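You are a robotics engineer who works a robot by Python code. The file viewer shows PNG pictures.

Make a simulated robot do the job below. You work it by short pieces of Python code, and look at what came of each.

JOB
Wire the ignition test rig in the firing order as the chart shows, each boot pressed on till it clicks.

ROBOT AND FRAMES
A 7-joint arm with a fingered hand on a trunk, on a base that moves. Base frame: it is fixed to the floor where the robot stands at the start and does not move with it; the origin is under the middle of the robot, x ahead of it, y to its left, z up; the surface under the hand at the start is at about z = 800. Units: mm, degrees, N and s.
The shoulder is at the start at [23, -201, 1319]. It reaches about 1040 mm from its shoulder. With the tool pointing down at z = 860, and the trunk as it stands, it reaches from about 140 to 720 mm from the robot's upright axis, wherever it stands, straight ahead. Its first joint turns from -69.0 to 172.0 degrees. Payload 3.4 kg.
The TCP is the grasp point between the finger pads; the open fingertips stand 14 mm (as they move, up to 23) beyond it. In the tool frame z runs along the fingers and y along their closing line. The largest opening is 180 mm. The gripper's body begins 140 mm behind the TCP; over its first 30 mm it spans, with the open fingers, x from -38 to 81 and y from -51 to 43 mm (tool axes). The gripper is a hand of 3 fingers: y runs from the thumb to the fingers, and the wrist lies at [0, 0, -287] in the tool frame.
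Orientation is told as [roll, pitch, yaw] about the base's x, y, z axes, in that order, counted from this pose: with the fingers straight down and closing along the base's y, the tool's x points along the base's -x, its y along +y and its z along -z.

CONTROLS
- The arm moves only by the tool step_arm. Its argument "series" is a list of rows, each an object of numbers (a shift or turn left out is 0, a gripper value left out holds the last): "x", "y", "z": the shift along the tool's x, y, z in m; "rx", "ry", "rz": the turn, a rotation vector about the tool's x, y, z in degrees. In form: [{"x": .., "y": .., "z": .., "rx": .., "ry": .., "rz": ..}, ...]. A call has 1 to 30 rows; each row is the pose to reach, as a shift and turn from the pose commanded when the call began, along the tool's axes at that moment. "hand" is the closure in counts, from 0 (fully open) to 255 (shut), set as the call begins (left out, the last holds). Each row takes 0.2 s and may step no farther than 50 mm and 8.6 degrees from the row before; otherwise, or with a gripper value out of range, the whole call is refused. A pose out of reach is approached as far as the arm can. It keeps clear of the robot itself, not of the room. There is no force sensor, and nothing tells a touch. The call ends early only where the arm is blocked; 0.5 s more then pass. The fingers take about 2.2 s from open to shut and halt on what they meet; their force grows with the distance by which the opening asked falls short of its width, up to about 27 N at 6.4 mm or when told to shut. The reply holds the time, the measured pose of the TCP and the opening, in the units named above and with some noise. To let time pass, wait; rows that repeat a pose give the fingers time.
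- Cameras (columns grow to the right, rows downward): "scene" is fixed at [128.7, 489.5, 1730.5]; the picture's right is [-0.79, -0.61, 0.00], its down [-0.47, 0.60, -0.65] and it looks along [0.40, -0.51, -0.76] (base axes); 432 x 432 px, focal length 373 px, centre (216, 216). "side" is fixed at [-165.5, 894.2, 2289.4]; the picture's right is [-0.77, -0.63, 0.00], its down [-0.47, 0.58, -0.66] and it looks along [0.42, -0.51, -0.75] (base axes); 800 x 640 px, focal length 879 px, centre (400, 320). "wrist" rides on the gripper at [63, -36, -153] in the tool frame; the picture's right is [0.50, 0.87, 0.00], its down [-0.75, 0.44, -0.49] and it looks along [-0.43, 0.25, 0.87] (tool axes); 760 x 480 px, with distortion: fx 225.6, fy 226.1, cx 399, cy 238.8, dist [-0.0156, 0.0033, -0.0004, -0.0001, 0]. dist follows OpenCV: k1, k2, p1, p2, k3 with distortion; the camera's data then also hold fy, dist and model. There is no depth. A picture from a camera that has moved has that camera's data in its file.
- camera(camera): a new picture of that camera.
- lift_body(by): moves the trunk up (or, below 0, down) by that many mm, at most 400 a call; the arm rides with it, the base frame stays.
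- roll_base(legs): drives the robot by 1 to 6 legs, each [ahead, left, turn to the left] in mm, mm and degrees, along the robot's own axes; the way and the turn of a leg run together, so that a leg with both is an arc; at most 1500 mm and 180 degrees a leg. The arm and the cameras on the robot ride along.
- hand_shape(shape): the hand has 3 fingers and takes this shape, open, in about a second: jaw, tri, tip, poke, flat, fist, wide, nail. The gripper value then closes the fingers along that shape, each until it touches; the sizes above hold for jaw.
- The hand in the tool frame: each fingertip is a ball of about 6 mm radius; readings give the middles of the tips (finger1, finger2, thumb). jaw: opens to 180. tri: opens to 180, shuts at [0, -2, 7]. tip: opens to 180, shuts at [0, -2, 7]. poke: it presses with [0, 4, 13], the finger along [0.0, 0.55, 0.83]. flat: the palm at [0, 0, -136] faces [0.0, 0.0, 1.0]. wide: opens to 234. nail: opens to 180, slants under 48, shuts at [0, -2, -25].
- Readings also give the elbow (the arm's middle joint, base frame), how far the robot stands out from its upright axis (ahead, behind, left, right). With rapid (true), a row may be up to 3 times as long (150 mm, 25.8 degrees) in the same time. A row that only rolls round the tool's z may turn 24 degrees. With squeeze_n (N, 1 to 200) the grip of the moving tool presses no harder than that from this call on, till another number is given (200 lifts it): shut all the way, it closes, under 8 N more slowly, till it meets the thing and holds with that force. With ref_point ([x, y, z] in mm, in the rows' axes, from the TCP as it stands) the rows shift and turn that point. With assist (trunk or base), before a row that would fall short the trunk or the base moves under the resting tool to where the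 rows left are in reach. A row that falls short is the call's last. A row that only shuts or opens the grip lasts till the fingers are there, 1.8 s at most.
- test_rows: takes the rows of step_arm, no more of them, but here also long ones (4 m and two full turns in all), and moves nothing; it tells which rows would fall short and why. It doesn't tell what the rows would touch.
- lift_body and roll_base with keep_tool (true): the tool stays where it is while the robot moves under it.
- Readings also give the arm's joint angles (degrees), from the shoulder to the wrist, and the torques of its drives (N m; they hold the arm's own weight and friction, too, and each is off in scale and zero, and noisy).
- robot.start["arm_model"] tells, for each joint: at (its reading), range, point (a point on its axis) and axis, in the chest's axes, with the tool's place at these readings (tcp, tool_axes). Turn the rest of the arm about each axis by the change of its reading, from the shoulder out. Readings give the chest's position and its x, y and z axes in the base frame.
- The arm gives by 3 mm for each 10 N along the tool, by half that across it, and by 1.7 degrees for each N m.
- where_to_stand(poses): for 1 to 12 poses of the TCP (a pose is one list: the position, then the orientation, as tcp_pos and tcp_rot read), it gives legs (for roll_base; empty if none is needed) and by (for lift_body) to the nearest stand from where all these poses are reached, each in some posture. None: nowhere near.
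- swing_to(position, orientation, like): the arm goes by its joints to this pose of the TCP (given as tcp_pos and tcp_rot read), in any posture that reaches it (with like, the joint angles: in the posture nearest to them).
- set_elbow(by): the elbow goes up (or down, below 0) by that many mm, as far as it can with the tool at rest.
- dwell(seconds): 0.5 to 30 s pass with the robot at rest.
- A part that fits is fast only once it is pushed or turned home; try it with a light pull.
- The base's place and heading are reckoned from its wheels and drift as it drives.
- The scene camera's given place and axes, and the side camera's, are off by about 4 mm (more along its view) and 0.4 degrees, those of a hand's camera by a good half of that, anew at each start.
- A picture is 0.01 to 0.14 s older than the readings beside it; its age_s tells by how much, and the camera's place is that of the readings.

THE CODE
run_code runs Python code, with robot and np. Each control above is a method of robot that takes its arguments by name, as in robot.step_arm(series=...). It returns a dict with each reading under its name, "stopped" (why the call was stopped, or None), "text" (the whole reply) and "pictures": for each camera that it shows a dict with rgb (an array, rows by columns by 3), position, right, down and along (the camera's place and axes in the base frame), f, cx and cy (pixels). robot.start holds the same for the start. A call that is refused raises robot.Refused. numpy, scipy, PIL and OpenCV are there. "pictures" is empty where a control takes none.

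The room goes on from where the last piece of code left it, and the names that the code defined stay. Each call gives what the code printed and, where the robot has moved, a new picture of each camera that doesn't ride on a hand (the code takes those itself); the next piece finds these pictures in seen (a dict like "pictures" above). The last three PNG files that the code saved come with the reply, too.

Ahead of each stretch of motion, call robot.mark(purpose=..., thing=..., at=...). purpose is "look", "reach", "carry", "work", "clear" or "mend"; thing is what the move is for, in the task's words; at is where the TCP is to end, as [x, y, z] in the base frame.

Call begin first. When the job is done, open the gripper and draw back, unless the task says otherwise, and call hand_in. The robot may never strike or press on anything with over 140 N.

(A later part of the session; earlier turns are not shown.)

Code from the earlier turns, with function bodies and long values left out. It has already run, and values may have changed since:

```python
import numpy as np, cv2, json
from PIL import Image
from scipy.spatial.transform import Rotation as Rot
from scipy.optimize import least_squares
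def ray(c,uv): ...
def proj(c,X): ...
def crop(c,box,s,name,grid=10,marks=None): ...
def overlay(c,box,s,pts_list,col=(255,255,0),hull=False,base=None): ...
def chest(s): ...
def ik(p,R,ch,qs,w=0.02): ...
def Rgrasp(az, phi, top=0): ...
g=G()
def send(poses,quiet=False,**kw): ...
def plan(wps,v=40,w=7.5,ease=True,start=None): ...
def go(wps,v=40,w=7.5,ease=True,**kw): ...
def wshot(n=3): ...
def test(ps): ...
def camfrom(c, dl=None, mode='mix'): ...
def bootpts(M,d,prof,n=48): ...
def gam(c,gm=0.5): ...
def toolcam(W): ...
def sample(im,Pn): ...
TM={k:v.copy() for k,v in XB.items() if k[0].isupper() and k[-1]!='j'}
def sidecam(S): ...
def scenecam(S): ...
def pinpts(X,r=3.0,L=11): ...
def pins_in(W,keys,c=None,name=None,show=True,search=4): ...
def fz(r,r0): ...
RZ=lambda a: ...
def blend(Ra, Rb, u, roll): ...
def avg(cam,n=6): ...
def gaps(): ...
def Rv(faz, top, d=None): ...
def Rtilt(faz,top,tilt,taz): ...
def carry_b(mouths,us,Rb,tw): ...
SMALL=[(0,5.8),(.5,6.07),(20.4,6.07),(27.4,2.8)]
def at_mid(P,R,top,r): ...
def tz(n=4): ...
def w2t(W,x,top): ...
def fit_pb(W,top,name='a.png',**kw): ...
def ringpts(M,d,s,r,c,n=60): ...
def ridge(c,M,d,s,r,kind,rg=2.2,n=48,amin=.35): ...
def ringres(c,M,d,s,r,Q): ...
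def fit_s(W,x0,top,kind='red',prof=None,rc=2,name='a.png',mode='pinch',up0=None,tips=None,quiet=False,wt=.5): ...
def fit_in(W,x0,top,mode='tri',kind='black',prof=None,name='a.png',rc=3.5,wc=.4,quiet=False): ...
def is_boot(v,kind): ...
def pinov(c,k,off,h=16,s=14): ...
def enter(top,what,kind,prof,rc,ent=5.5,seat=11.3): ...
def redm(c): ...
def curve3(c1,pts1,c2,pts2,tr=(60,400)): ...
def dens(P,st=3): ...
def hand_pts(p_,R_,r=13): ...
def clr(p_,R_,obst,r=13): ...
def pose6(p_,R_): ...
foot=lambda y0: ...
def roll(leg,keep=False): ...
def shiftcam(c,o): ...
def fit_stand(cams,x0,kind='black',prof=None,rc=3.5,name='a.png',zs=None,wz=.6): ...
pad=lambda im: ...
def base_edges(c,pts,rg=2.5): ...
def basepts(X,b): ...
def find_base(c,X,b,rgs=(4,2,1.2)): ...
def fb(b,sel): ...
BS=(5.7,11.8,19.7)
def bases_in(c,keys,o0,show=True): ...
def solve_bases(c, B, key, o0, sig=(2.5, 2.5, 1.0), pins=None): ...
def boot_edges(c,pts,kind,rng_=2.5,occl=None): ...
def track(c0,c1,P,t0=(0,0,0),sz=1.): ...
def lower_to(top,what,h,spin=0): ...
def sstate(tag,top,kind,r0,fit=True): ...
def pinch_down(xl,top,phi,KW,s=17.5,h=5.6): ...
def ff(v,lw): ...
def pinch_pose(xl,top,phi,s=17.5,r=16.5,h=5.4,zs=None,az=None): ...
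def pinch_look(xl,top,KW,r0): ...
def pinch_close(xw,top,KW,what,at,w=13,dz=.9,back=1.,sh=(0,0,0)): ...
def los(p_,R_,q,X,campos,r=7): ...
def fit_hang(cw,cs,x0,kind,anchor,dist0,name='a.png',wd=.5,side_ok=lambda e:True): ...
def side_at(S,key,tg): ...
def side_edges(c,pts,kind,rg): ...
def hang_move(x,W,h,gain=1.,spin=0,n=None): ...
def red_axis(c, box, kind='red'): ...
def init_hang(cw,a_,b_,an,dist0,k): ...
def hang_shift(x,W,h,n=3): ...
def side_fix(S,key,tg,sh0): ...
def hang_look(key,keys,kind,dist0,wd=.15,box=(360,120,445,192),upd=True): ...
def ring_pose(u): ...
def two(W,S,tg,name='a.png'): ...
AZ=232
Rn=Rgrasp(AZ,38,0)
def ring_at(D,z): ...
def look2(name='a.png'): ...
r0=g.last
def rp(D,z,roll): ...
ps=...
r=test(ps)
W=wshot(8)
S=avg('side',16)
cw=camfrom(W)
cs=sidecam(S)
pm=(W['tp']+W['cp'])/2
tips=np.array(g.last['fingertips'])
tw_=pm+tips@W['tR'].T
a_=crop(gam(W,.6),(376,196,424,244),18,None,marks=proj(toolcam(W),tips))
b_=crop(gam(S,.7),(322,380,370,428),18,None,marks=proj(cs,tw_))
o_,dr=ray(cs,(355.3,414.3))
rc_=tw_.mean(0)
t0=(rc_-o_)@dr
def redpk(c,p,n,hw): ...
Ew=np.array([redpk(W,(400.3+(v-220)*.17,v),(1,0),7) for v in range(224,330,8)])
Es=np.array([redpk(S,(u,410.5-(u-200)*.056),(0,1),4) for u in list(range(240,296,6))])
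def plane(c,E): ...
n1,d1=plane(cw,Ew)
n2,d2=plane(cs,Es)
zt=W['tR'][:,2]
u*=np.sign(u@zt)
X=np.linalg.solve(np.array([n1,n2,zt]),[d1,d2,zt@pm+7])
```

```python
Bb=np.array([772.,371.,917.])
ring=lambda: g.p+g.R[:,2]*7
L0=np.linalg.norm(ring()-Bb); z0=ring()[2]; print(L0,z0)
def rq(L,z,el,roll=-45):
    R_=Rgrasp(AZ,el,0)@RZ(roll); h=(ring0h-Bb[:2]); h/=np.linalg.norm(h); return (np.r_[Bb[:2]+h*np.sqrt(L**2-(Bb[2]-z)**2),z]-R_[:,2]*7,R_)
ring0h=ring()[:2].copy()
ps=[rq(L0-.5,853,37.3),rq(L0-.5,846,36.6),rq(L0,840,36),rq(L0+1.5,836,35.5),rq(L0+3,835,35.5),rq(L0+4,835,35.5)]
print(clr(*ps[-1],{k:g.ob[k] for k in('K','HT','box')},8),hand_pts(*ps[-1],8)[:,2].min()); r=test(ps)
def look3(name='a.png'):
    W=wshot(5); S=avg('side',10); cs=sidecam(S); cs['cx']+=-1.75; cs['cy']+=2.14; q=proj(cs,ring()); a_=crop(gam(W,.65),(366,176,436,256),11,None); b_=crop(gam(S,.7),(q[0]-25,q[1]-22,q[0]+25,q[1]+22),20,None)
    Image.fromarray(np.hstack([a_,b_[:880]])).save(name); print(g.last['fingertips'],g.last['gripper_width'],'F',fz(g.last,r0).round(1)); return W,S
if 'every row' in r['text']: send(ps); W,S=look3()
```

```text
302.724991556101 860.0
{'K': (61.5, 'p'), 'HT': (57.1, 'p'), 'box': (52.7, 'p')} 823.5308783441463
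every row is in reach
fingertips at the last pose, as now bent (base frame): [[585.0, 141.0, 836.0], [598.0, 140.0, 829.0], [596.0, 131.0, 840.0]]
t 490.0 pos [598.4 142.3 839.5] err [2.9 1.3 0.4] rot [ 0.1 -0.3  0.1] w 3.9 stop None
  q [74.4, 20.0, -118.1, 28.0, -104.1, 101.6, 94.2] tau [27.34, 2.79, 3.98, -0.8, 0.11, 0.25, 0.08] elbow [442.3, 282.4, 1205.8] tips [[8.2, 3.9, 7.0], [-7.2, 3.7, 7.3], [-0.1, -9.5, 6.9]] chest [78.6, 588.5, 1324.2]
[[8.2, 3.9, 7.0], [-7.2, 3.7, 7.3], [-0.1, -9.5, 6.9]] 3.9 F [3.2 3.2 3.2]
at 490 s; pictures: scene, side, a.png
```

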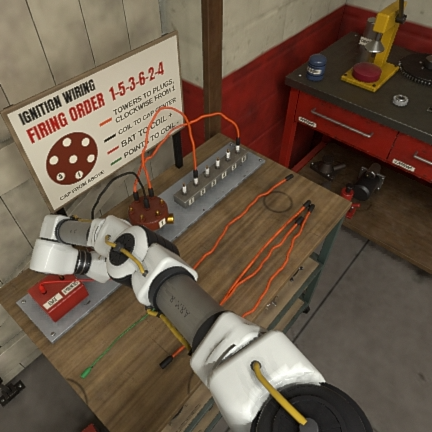

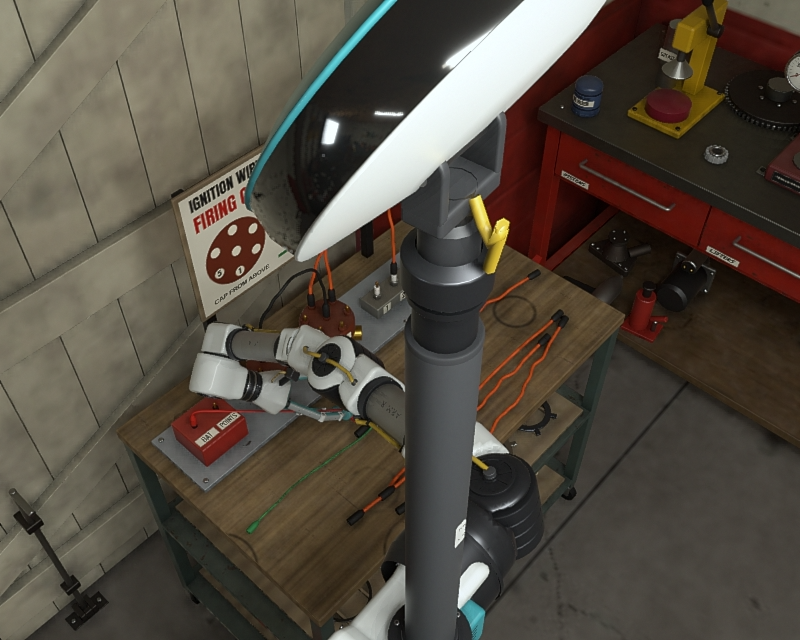

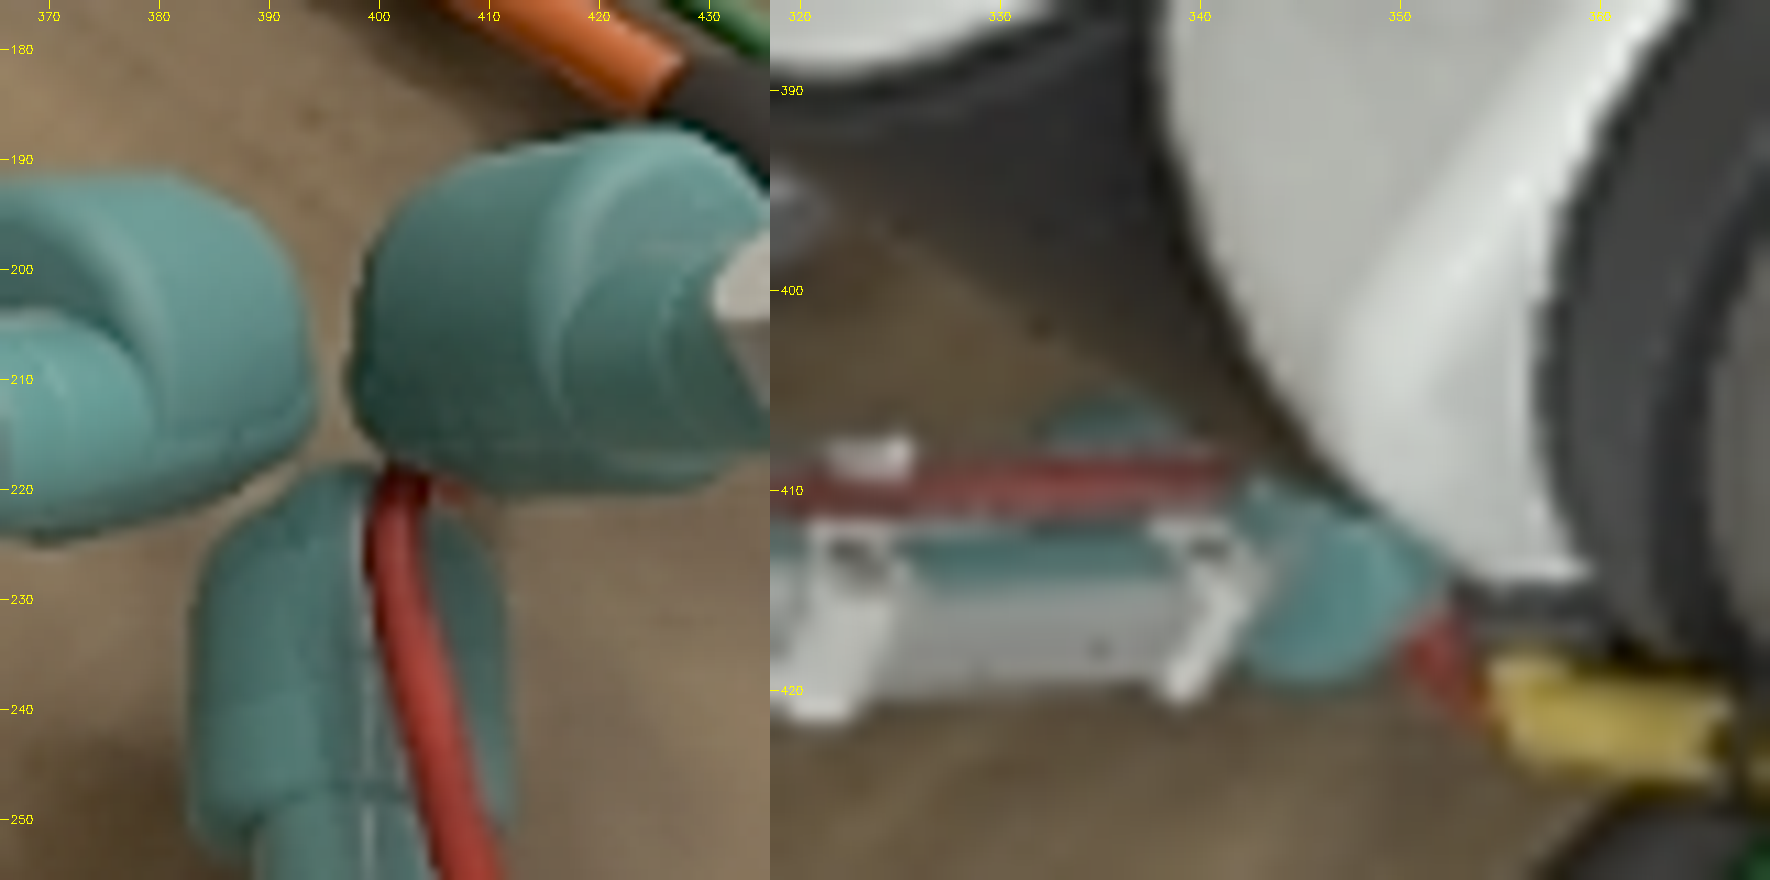

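```python
p_,R_=g.p.copy(),g.R.copy(); send([(p_,R_)]*3,hand=255,squeeze_n=10)
W,S=look3('b.png')
ub=(Bb-ring()); ub/=np.linalg.norm(ub)
go([(p_+ub*8+[0,0,2],R_),(p_+ub*30+[0,0,40],R_),(p_+ub*48+[0,0,80],blend(R_,Rtilt(250,0,10,200),.2,0))],16,6); W,S=look3()
```

```text
t 491.3 pos [598.4 142.4 839.1] err [2.9 1.4 0. ] rot [ 0.1 -0.2  0.1] w 0.0 stop None
  q [74.4, 20.0, -118.0, 27.9, -104.1, 101.6, 94.1] tau [27.25, 4.17, 4.15, -0.53, 0.19, 0.21, 0.12] elbow [442.1, 280.6, 1209.9] tips [[3.6, 2.6, 8.7], [-4.5, 3.3, 8.3], [-0.2, -3.8, 7.8]] chest [78.6, 588.5, 1324.2]
[[3.6, 2.6, 8.7], [-4.5, 3.3, 8.3], [-0.2, -3.8, 7.8]] 0.0 F [3.6 3.4 3.9]
t 493.6 pos [623.6 178.5 932.2] err [-0.1  0.8  0.3] rot [-0.1 -0.3  0.2] w 0.0 stop None
  q [87.7, 31.4, -113.1, 52.2, -100.6, 103.8, 107.7] tau [29.4, -1.05, 7.45, 0.02, 0.75, 0.21, 0.05] elbow [433.0, 211.4, 1295.3] tips [[3.6, 2.6, 8.7], [-5.3, 3.9, 7.8], [-0.2, -3.8, 7.8]] chest [78.4, 586.2, 1323.0]
[[3.6, 2.6, 8.7], [-5.3, 3.9, 7.8], [-0.2, -3.8, 7.8]] 0.0 F [-0.5 -3.  -1.8]
at 494 s; pictures: scene, side, b.png, a.png
```

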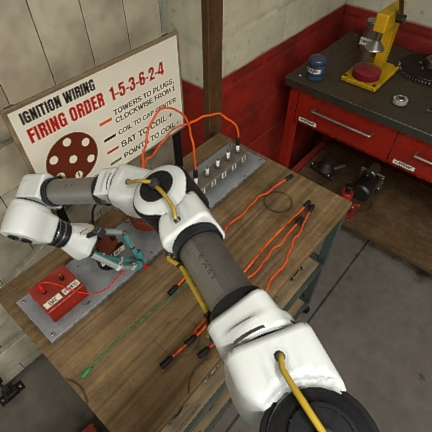

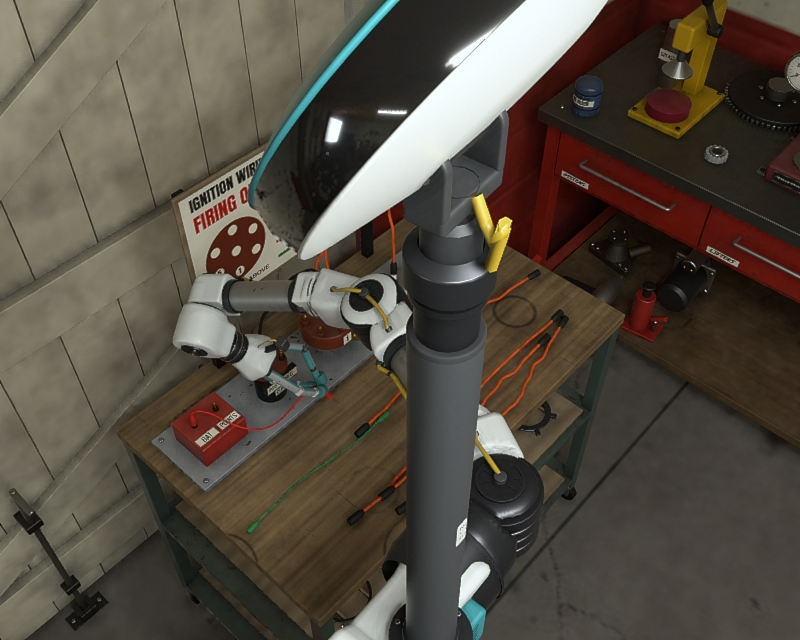

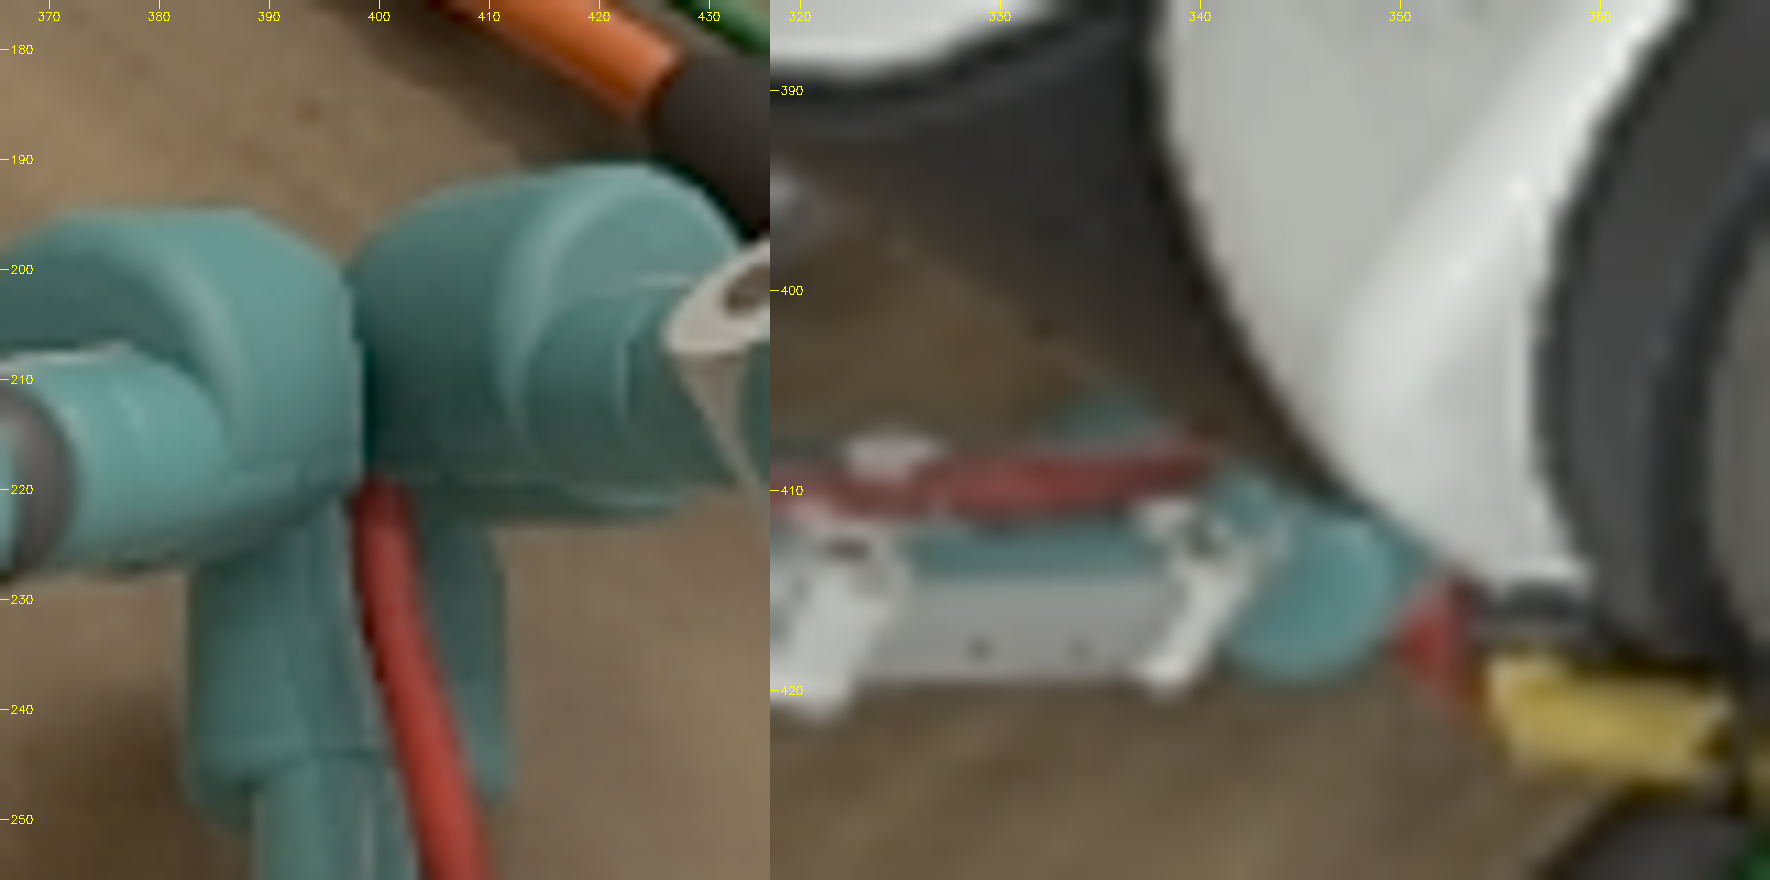

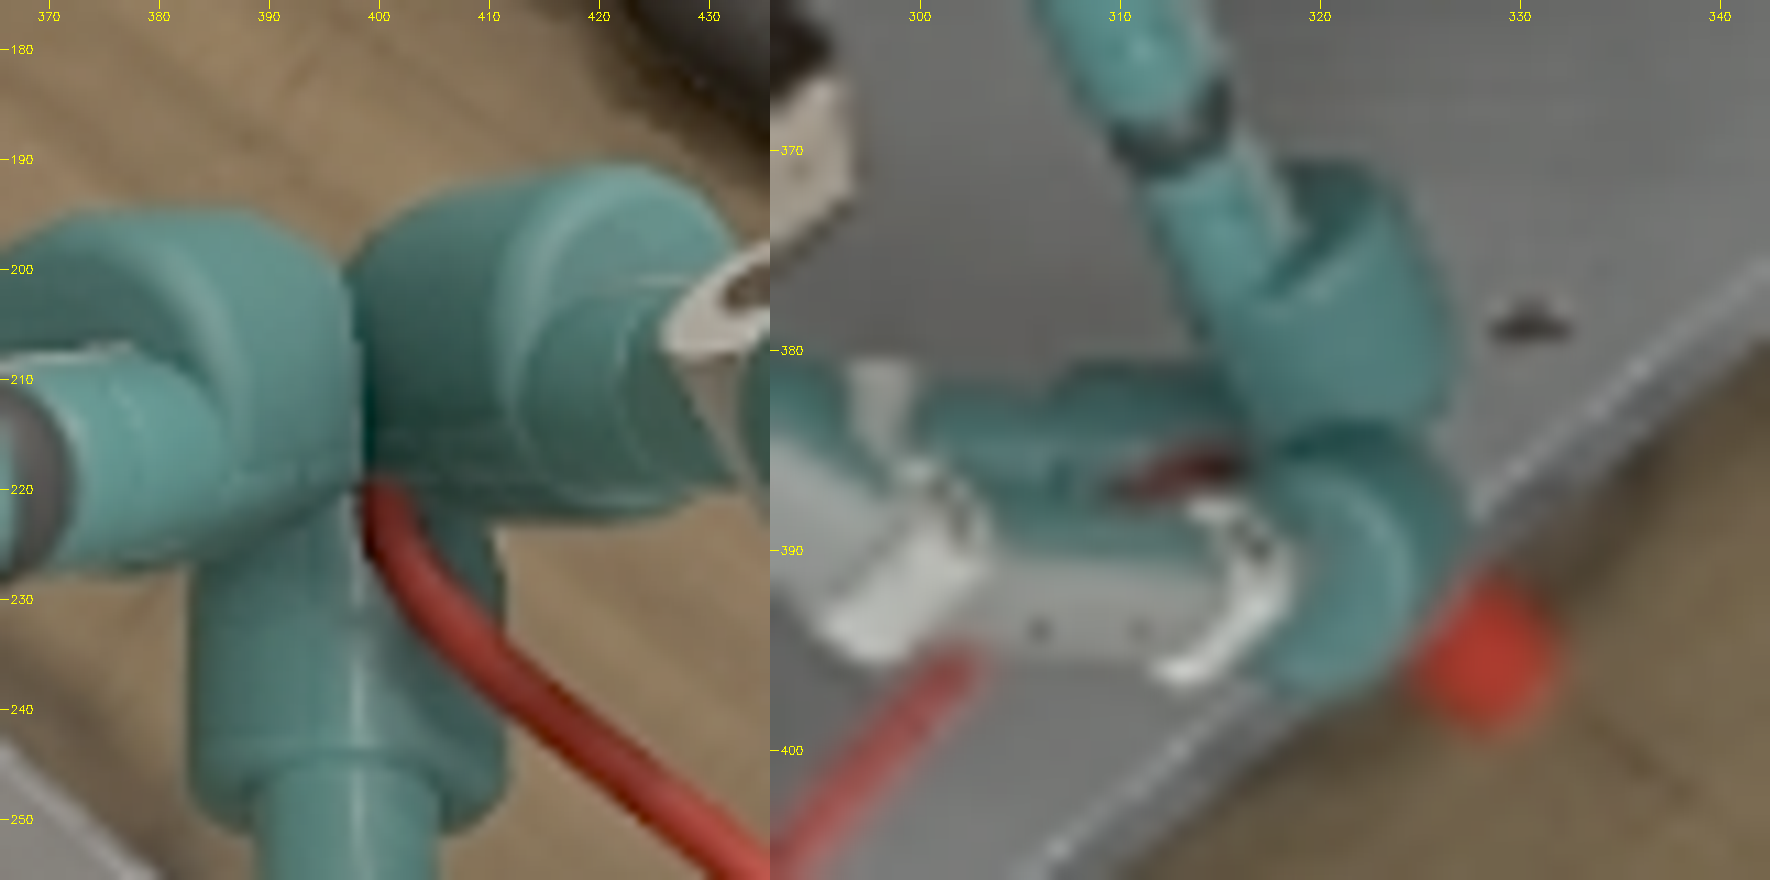

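```python
for i in range(1,len(g.log)):
    p0,R0_,ra=g.log[i-1]; p1,R1_,rb=g.log[i]
    if np.abs(R0_-R1_).max()<.01 and np.linalg.norm((p1-p0)[:2])<2.5 and -25<p1[2]-p0[2]<-1 and p1[0]>690 and 880<p1[2]<975:
        k=min(TM,key=lambda k:np.linalg.norm((TM[k]-p1)[:2]))
        print(i,round(rb['t']),k,'z-pin',round(p0[2]-TM[k][2],1),'->',round(p1[2]-TM[k][2],1),'dF',fz(rb,ra).round(1),'derr',round((rb['tcp_pos'][2]-p1[2])-(ra['tcp_pos'][2]-p0[2]),1),'w',ra['gripper_width'],rb['gripper_width'])
```

```text
54 95 T6 z-pin 26.0 -> 22.0 dF [ 0.2 -1.   3.1] derr 1.3 w 13.9 14.2
55 96 T6 z-pin 22.0 -> 18.0 dF [-0.6  0.6  0.4] derr -0.3 w 14.2 14.1
56 97 T6 z-pin 18.0 -> 15.0 dF [-1.2 -1.1  3.2] derr 2.3 w 14.1 14.2
57 97 T6 z-pin 15.0 -> 12.5 dF [ 0.4 -0.2  1.9] derr 2.1 w 14.2 14.2
58 98 T6 z-pin 12.5 -> 10.0 dF [-0.3 -0.4  3.2] derr 1.3 w 14.2 14.5
59 98 T6 z-pin 10.0 -> 7.5 dF [ 0.2 -0.2 -2.7] derr -1.5 w 14.5 14.6
60 99 T6 z-pin 7.5 -> 5.0 dF [-0.8 -0.5  2.2] derr 2.3 w 14.6 14.6
61 99 T6 z-pin 5.0 -> 2.0 dF [-0.4  0.4  4.6] derr 3.5 w 14.6 14.6
63 102 T6 z-pin 18.0 -> 15.0 dF [ 1.2 -1.2  5.2] derr 2.8 w 13.6 37.4
71 125 P6 z-pin 52.8 -> 28.6 dF [-0.2 -0.5  0.6] derr 1.1 w 15.8 15.2
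72 126 P6 z-pin 28.6 -> 21.6 dF [-0.7 -0.2  3.1] derr 0.1 w 15.2 15.3
73 127 P6 z-pin 21.6 -> 2.6 dF [-3.7 -1.5 13.4] derr 8.0 w 15.3 16.6
76 130 P6 z-pin 19.6 -> 15.1 dF [ 0.5 -0.3 10.5] derr 4.9 w 15.0 28.7
87 159 P2 z-pin 37.5 -> 33.4 dF [-0.3  0.   0.4] derr -0.9 w 12.5 11.9
88 160 P2 z-pin 33.4 -> 25.9 dF [-0.6 -1.8  4.2] derr 2.6 w 11.9 12.5
89 162 P2 z-pin 25.9 -> 6.4 dF [-1.6 -1.3 14.2] derr 7.3 w 12.5 13.1
91 164 P2 z-pin 22.2 -> 19.9 dF [ 1.7 -1.9  6.7] derr 4.8 w 12.4 37.3
119 221 T2 z-pin 20.9 -> 13.4 dF [-0.2  0.1  8. ] derr 3.3 w 16.2 16.3
122 224 T2 z-pin 21.2 -> 13.7 dF [-0.7  0.   2.3] derr -0.4 w 15.9 15.9
123 226 T2 z-pin 13.7 -> 10.2 dF [ 0.4 -0.7  1.7] derr 1.3 w 15.9 15.9
125 230 T2 z-pin 28.7 -> 23.1 dF [-0.4 -0.2 -0.6] derr -0.9 w 15.5 15.5
126 231 T2 z-pin 23.1 -> 15.1 dF [ 0.8 -1.   5.1] derr 1.6 w 15.5 15.6
127 232 T2 z-pin 15.1 -> -2.9 dF [-3.3  0.1  7.5] derr 7.6 w 15.6 16.2
129 235 T2 z-pin 11.9 -> 8.6 dF [ 2.7  0.1 11. ] derr 5.8 w 15.2 29.8
143 260 CC z-pin 27.4 -> 19.9 dF [-0.7  0.5  3.5] derr 2.9 w 14.9 12.0
145 263 CC z-pin 24.9 -> 17.2 dF [ 0.2 -1.3  5.5] derr 2.3 w 8.3 6.8
146 264 CC z-pin 17.2 -> 15.2 dF [-3.2  1.6 -0.3] derr -1.1 w 6.8 6.3
147 266 CC z-pin 15.2 -> -1.8 dF [ 0.4  3.3 12.9] derr 7.1 w 6.3 6.2
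177 321 CC z-pin 27.2 -> 18.2 dF [-1.1  0.3  3.7] derr -0.1 w 16.1 16.2
178 322 CC z-pin 18.2 -> 1.2 dF [-1.5  2.1 11.9] derr 6.0 w 16.2 16.7
180 324 CC z-pin 13.1 -> 7.7 dF [1.9 0.6 5.2] derr 0.9 w 16.0 36.7
189 352 HT z-pin 28.4 -> 19.4 dF [ 0.2 -1.3  3.8] derr -0.6 w 13.6 13.1
190 354 HT z-pin 19.4 -> 2.4 dF [-1.1 -0.6 13.5] derr 8.1 w 13.1 13.6
192 356 HT z-pin 17.2 -> 11.8 dF [-0.3 -1.   6.9] derr 2.8 w 12.7 36.4
207 381 CP z-pin 20.4 -> 12.4 dF [-0.6  0.2  1.3] derr 0.7 w 12.8 10.7
218 410 BAT z-pin 28.6 -> 26.1 dF [ 0.  -0.1 -0. ] derr -0.6 w 11.1 11.1
219 411 BAT z-pin 26.1 -> 20.1 dF [-0.4 -0.7  3. ] derr 0.8 w 11.1 11.1
220 412 BAT z-pin 20.1 -> 15.6 dF [0.1 0.4 0.5] derr 2.0 w 11.1 11.1
221 413 BAT z-pin 15.6 -> 3.6 dF [-0.7 -2.  12. ] derr 5.1 w 11.1 13.2
222 414 BAT z-pin 3.6 -> -0.9 dF [ 0.1  0.7 -0.4] derr 0.3 w 13.2 13.3
223 416 BAT z-pin -0.9 -> -3.9 dF [-0.4 -0.3  3.8] derr 1.5 w 13.3 13.6
225 418 BAT z-pin 11.6 -> 6.6 dF [ 1.7 -0.7  4.7] derr 2.1 w 12.5 34.8
at 494 s; pictures: none, as the robot has not moved
```

```python
W=wshot(6); S=avg('side',16); Sc=avg('scene',16); cw=camfrom(W); cs=sidecam(S); cs['cx']+=-1.75; cs['cy']+=2.14; cc=scenecam(Sc); g.V1=(W,S,Sc)
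pm=(W['tp']+W['cp'])/2; tips=np.array(g.last['fingertips']); tw_=pm+tips@W['tR'].T
o_,dr=ray(cs,(329.2,396.2)); tl=pm+W['tR']@np.array([0,3.5,13.]); t0=(tl-o_)@dr
for dt in (-10,-5,0,5,10,15): X=o_+dr*(t0+dt); print(dt,(W['tR'].T@(X-pm)).round(1),np.linalg.norm(X-tl).round(1),proj(cw,X).round(1),proj(cc,X).round(1))
q=proj(cc,tl); a_=crop(gam(Sc,.7),(q[0]-20,q[1]-20,q[0]+20,q[1]+20),20,None,marks=proj(cc,tw_)); q=proj(cs,tl); b_=crop(gam(S,.7),(q[0]-20,q[1]-20,q[0]+20,q[1]+20),20,None,marks=proj(cs,tw_)); Image.fromarray(np.hstack([a_[:800],b_[:800]])).save('a.png')
```

```text
-10 [22.4 10.7 23.7] 25.8 [421.5 191.5] [147.  266.5]
-5 [18.6 10.7 27. ] 24.3 [418.7 194.3] [147.1 266.3]
0 [14.7 10.8 30.2] 23.8 [416.  196.9] [147.3 266.2]
5 [10.9 10.8 33.5] 24.3 [413.4 199.3] [147.5 266.1]
10 [ 7.1 10.9 36.7] 25.8 [411.  201.7] [147.6 265.9]
15 [ 3.3 10.9 39.9] 28.1 [408.6 204. ] [147.8 265.8]
at 494 s; pictures: a.png
```

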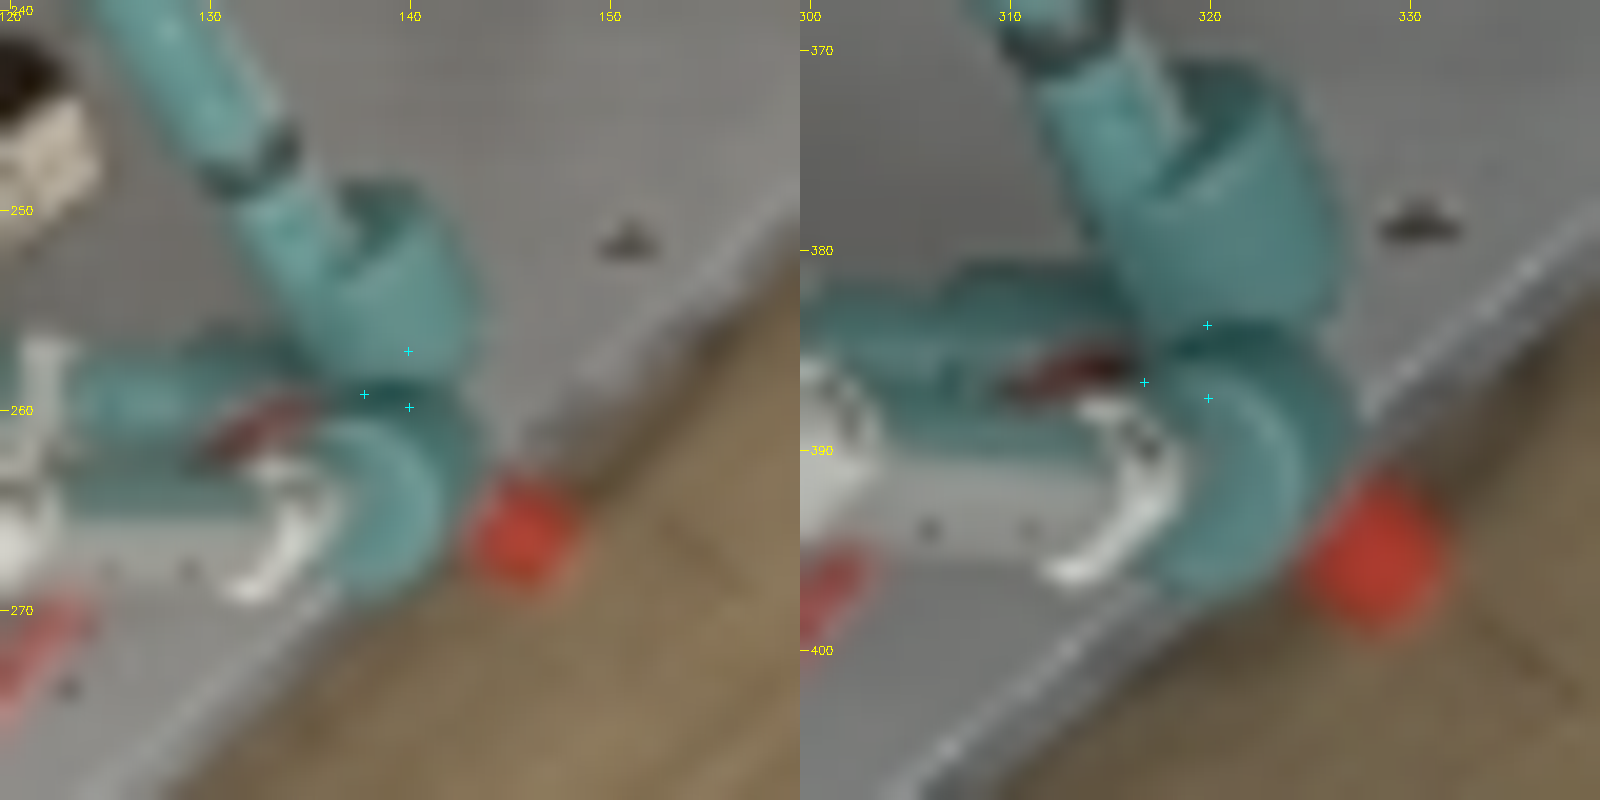

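```python
g.M=np.array([3.6,10.9,39.6]); g.d=g.M-[0,3.5,13]; g.d/=np.linalg.norm(g.d); Rn=Rv(226,0); Ra=g.R.copy(); mo=g.p+Ra@g.M; T=g.tgt+[0,0,12]
tw=np.degrees(Rot.from_matrix(Ra.T@Rn).as_rotvec()[2]); print(tw,mo)
ps=plan(carry_b([mo+[22,14,26],np.array([690,208,948.]),T+[-8,0,6],T],[.3,.7,1,1],Rn,tw),20,6)
print([min(v[0] for v in clr(*a,{k:g.ob[k] for k in('K','HT')},6).values()) for a in ps],clr(ps[-1][0]-[0,0,18],Rn,{k:g.ob[k] for k in('K','HT')},6)); q,e=ik(*ps[-1],chest(g.last),np.array(g.last['joint angles'])); print(q.round(),e,los(*ps[-1],q,T,cs['position'],6)); r=test(ps)
def look4(name='a.png'):
    W=wshot(6); S=avg('side',16); cw=camfrom(W); cs=sidecam(S); sh=g.spx-proj(cs,g.tgt); cs['cx']+=sh[0]; cs['cy']+=sh[1]; pm=(W['tp']+W['cp'])/2; M=pm+W['tR']@g.M; d=W['tR']@g.d; ims=[]
    for c,box,s in ((cw,(366,160,436,240),11),(cs,(g.spx[0]-20,g.spx[1]-28,g.spx[0]+20,g.spx[1]+12),22)):
        im=overlay(c,box,s,[bootpts(M,d,SMALL)],hull=True,base=crop(gam(c,.7),box,s,None)); ims.append(overlay(c,box,s,[basepts(g.tgt,BS),pinpts(g.tgt,2.1,11)],col=(0,255,0),hull=True,base=im)[:880])
    Image.fromarray(np.hstack(ims)).save(name); print('model mouth-target',(M-g.tgt).round(1),g.last['fingertips']); return W,cw,cs
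if 'every row' in r['text']:
    robot.mark(purpose="carry",thing="red wire's boot",at=list(ps[-1][0].round())); send(ps); W,cw,cs=look4(); Image.fromarray(W['rgb']).resize((1520,960),Image.BICUBIC).save('b.png')
```

```text
45.928988521550544 [603.20854163 165.79438015 898.16779425]
[77.1, 75.2, 70.5, 65.7, 60.2, 54.1, 46.7, 37.8, 29.3, 20.7, 16.5, 14.8] {'K': (13.1, '2'), 'HT': (19.0, '2')}
[  91.   33. -103.   44.  -96.   89.  144.] 0.00440981436402236 (7.1, -200)
every row is in reach
fingertips at the last pose, as now bent (base frame): [[742.0, 219.0, 966.0], [749.0, 214.0, 968.0], [741.0, 212.0, 969.0]]
t 496.6 pos [741.9 215.1 975.8] err [-1.5 -0.2  0.5] rot [-0.1 -0.2  0. ] w 0.0 stop None
  q [90.5, 33.3, -102.4, 46.4, -96.9, 89.3, 145.8] tau [30.23, -0.83, 7.45, 0.94, 0.81, -0.13, 0.15] elbow [427.0, 200.7, 1321.3] tips [[3.6, 2.6, 8.7], [-5.3, 3.9, 7.8], [-0.2, -3.8, 7.8]] chest [77.8, 585.5, 1326.4]
model mouth-target [-0.6 -0.2 12.3] [[3.6, 2.6, 8.7], [-5.3, 3.9, 7.8], [-0.2, -3.8, 7.8]]
at 497 s; pictures: scene, side, a.png, b.png
```

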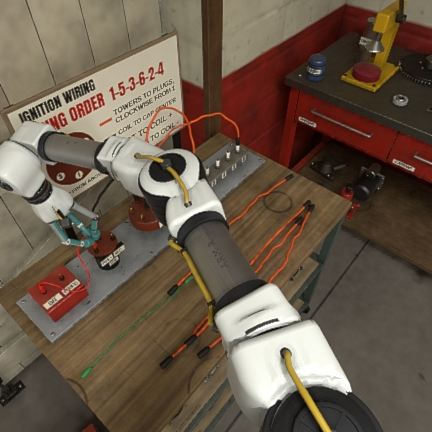

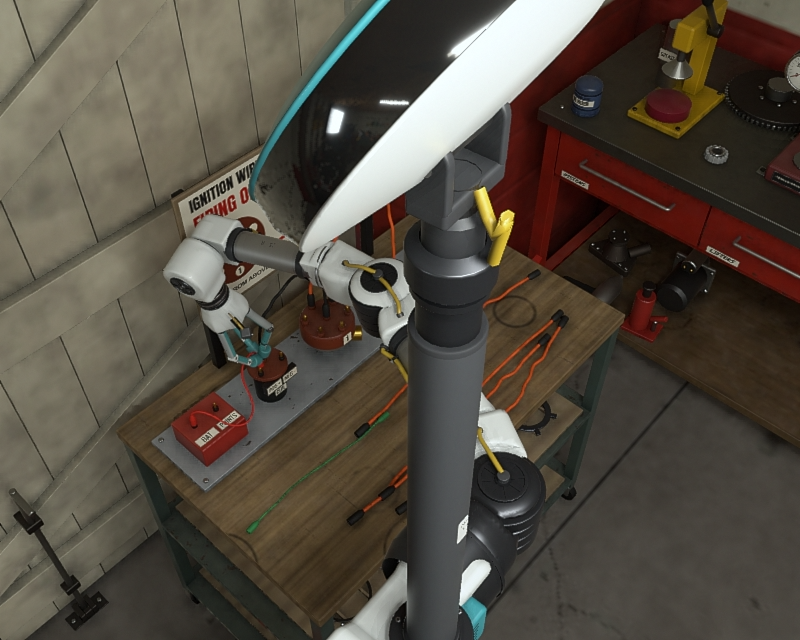

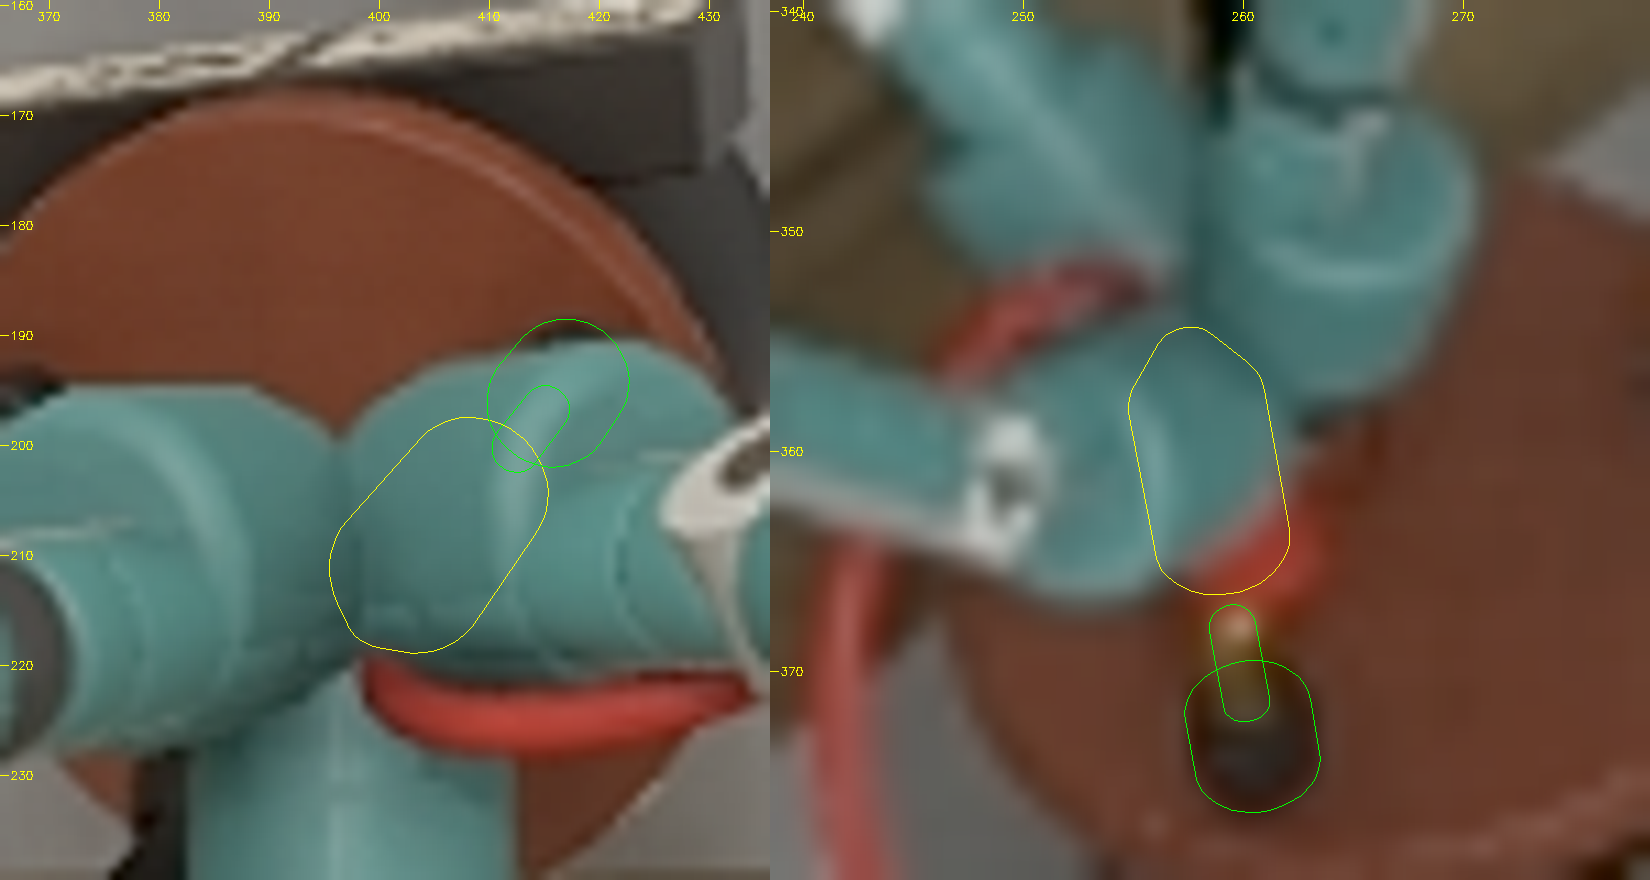

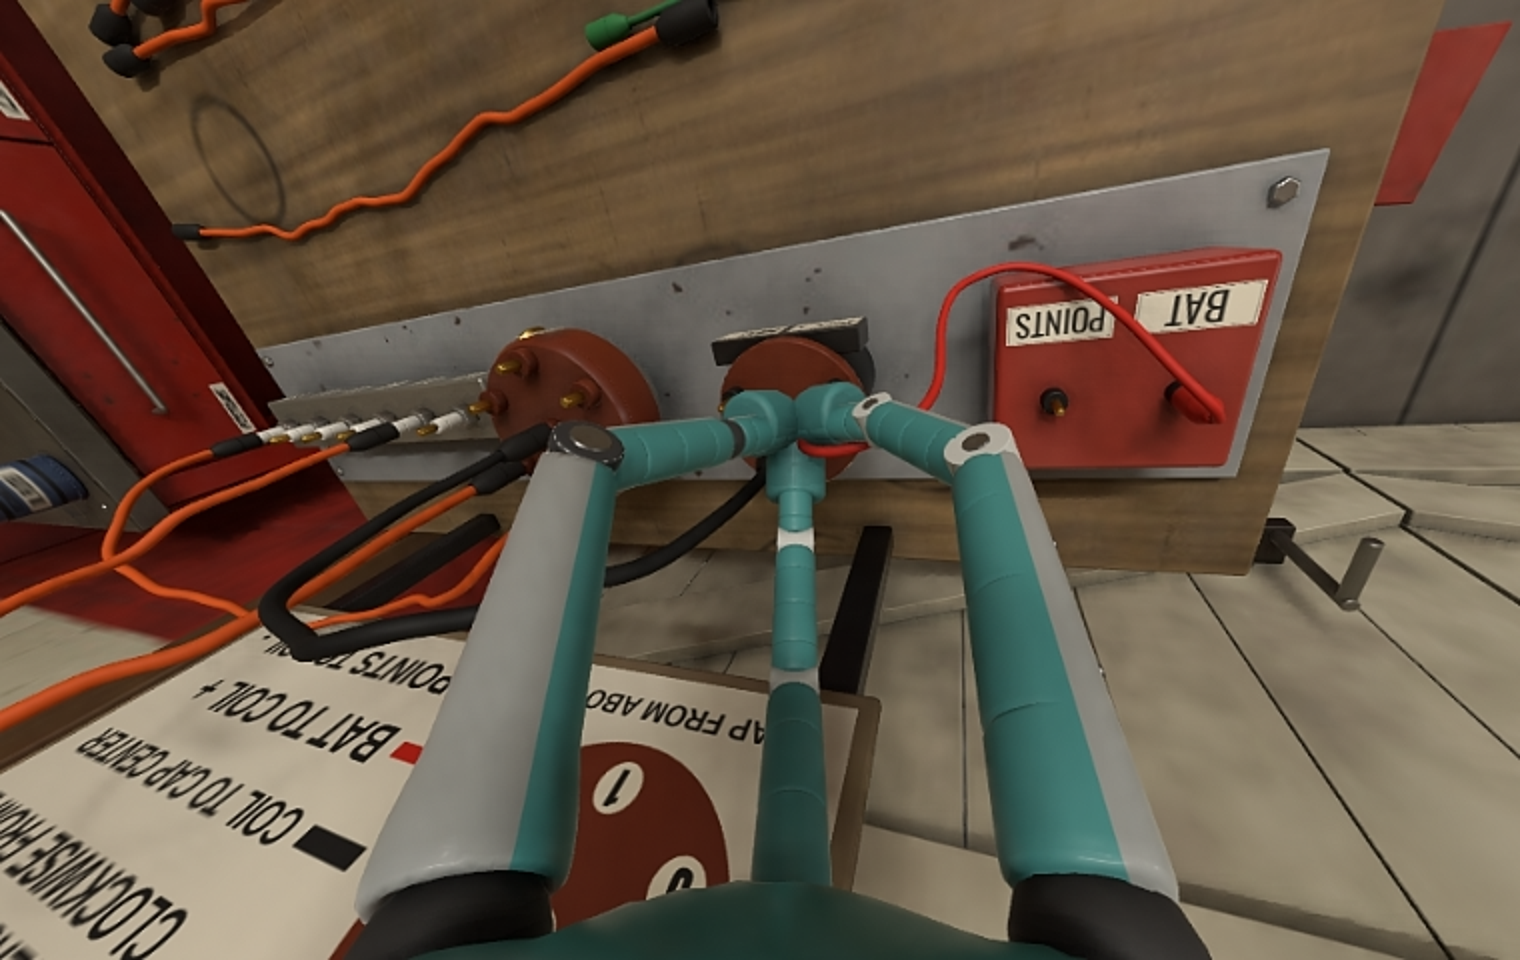

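```python
Sc=avg('scene',24); S=avg('side',24); cc=scenecam(Sc); f=find_base(cc,g.tgt,BS,(4,2,1.2)); print(f and (f[0]-proj(cc,g.tgt),len(f[1])))
q=proj(cc,g.tgt); a_=crop(gam(Sc,.6),(q[0]-16,q[1]-22,q[0]+16,q[1]+10),26,None,marks=f[1] if f else None); b_=crop(gam(S,.6),(g.spx[0]-16,g.spx[1]-22,g.spx[0]+16,g.spx[1]+10),26,None); Image.fromarray(np.hstack([a_[:832],b_[:832]])).save('a.png')
print(S['rgb'][360:370,255:267,0]); print(S['rgb'][360:370,255:267,1])
B,ims=bases_in(cw,['PTS','CN'],g.tgt-TM['CP']); obs,_=pins_in(W,['T1','T4','T5','T3'],cw)
```

```text
None
[[ 57  78  51  44  45  47  56  64  65  58  58  49]
 [ 52  78  55  45  46  51  67  71  63  60  58  54]
 [ 51  73  58  46  50  62  90  87  68  61  55  58]
 [ 54  70  55  50  61  87 104  98  84  69  62  62]
 [ 58  71  57  66  88 108 112 113  98  72  65  63]
 [ 73  70  66  86 103 114 124 122 103  76  67  64]
 [ 73  53  52  82 104 118 124 117  89  71  65  65]
 [ 49  43  51  71 101 121 102  82  71  68  66  65]
 [ 57  54  55  64 104 139  80  62  63  65  67  67]
 [ 65  59  55  58  81  76  54  56  60  65  65  67]]
[[101 123  96  88  88  87  85  71  50  30  26  17]
 [ 96 124 101  89  88  86  82  59  33  25  23  21]
 [ 96 120 104  89  86  81  80  50  23  20  19  24]
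 [100 117  98  84  79  76  61  35  25  23  25  28]
 [105 113  87  75  71  60  37  30  28  22  26  28]
 [113  99  73  62  47  34  31  32  32  25  27  28]
 [ 93  59  34  34  31  31  34  36  26  24  26  29]
 [ 43  28  20  23  38  51  33  21  21  27  29  30]
 [ 32  26  23  26  62  96  35  20  24  29  32  31]
 [ 32  27  25  28  53  49  26  25  28  30  30  32]]
  PTS [-0.64  0.86] 45;  CN [ 0.33 -0.53] 13;
  T1 [-3.75 -0.78] 0.93 -0.05;  T4 [-4.37 -1.06] 0.74 0.18;  T5 [-3.72 -0.31] 0.93 -0.11;
at 497 s; pictures: a.png
```

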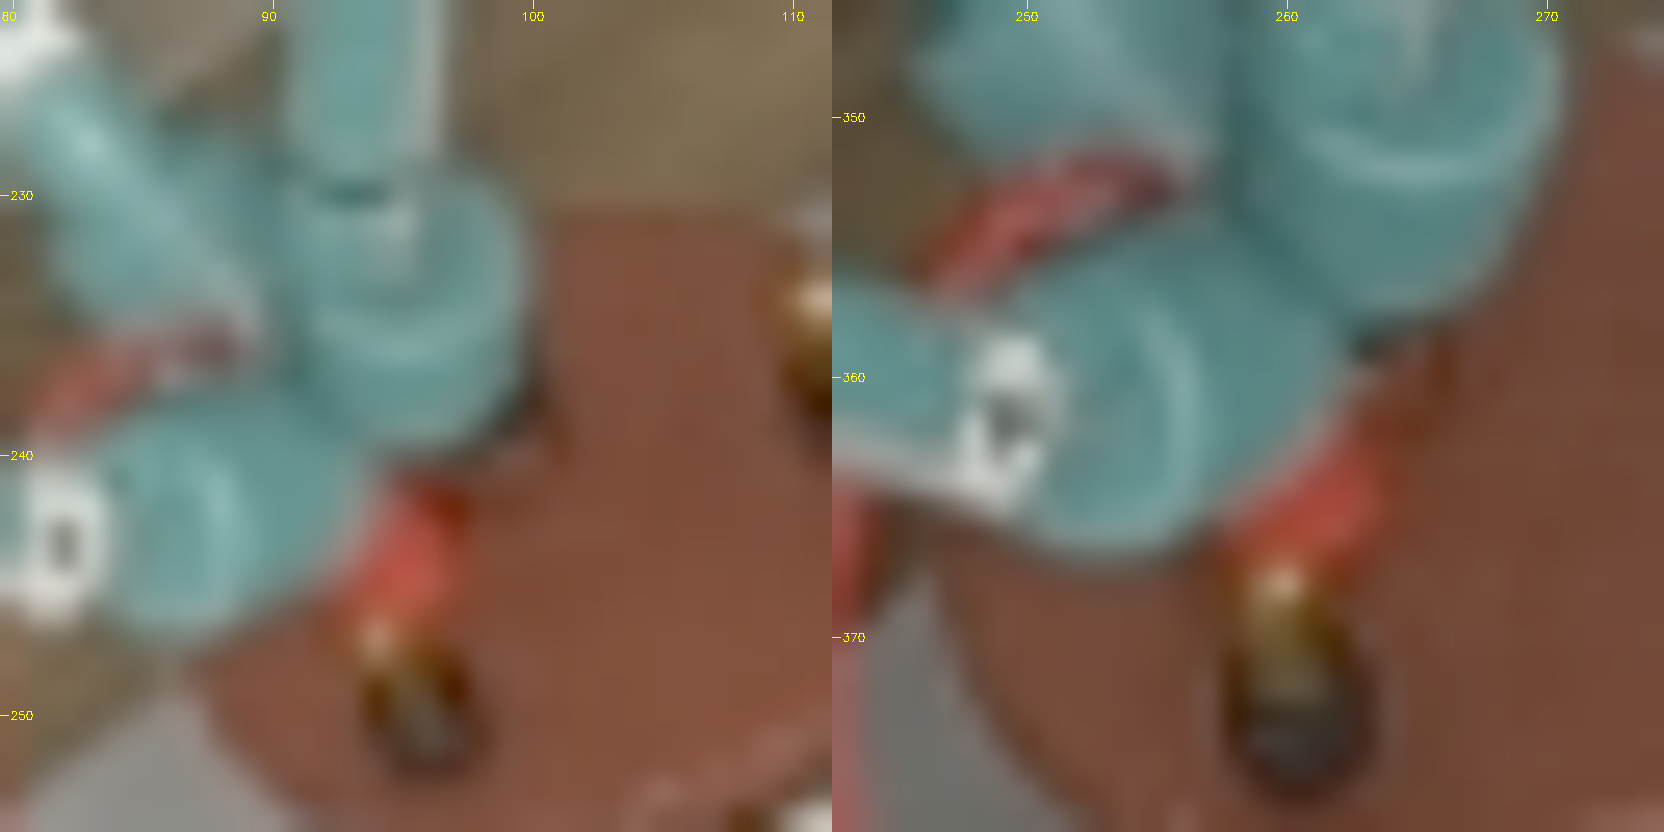

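```python
def rel_cam(c,px):
    c=dict(c); sh=np.array(px)-proj(c,g.tgt); c['cx']+=sh[0]; c['cy']+=sh[1]; return c
cs2=rel_cam(sidecam(S),g.spx); g.cpx=(93.8,247.2); cc2=rel_cam(scenecam(Sc),g.cpx)
def rim(c,M): P=proj(c,bootpts(M,[0,0,-1.],[(0.3,6.07)],72)); return P[:,0].max(),P[:,1].max()
for h in (10.5,12,13.5):
    a=least_squares(lambda v:np.array(rim(cs2,g.tgt+[v[0],v[1],h]))-[263.2,366.95],[0,0],diff_step=None,x_scale=1,jac='3-point').x
    b=least_squares(lambda v:np.array(rim(cc2,g.tgt+[v[0],v[1],h]))-[96.9,246.7],[0,0],jac='3-point').x
    pm=(W['tp']+W['cp'])/2; Mt=W['tR'].T@(g.tgt+[*a,h]-pm); V=g.V1[0]; cs1=sidecam(g.V1[1]); cs1['cx']+=-1.75; cs1['cy']+=2.14
    print(h,a.round(1),b.round(1),'tool',Mt.round(1),'in V1',proj(cs1,(V['tp']+V['cp'])/2+V['tR']@Mt).round(1))
for nm,c,im_ in (('side',cs2,S),('scene',cc2,Sc)): print(nm,proj(c,pm+np.array(g.last['fingertips'])@W['tR'].T).round(1).tolist())
```

```text
10.5 [-1.8 -1.7] [-3.8 -2.7] tool [ 3.7  9.6 41.8] in V1 [330.3 395.9]
12 [-2.8 -0.9] [-5.  -2.2] tool [ 4.7  9.  40.3] in V1 [330.1 395.6]
13.5 [-3.8 -0.1] [-6.1 -1.7] tool [ 5.8  8.5 38.7] in V1 [330.  395.2]
side [[257.2, 355.7], [256.1, 351.8], [260.0, 353.0]]
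scene [[89.7, 238.5], [89.1, 235.6], [91.8, 236.4]]
at 497 s; pictures: none, as the robot has not moved
```

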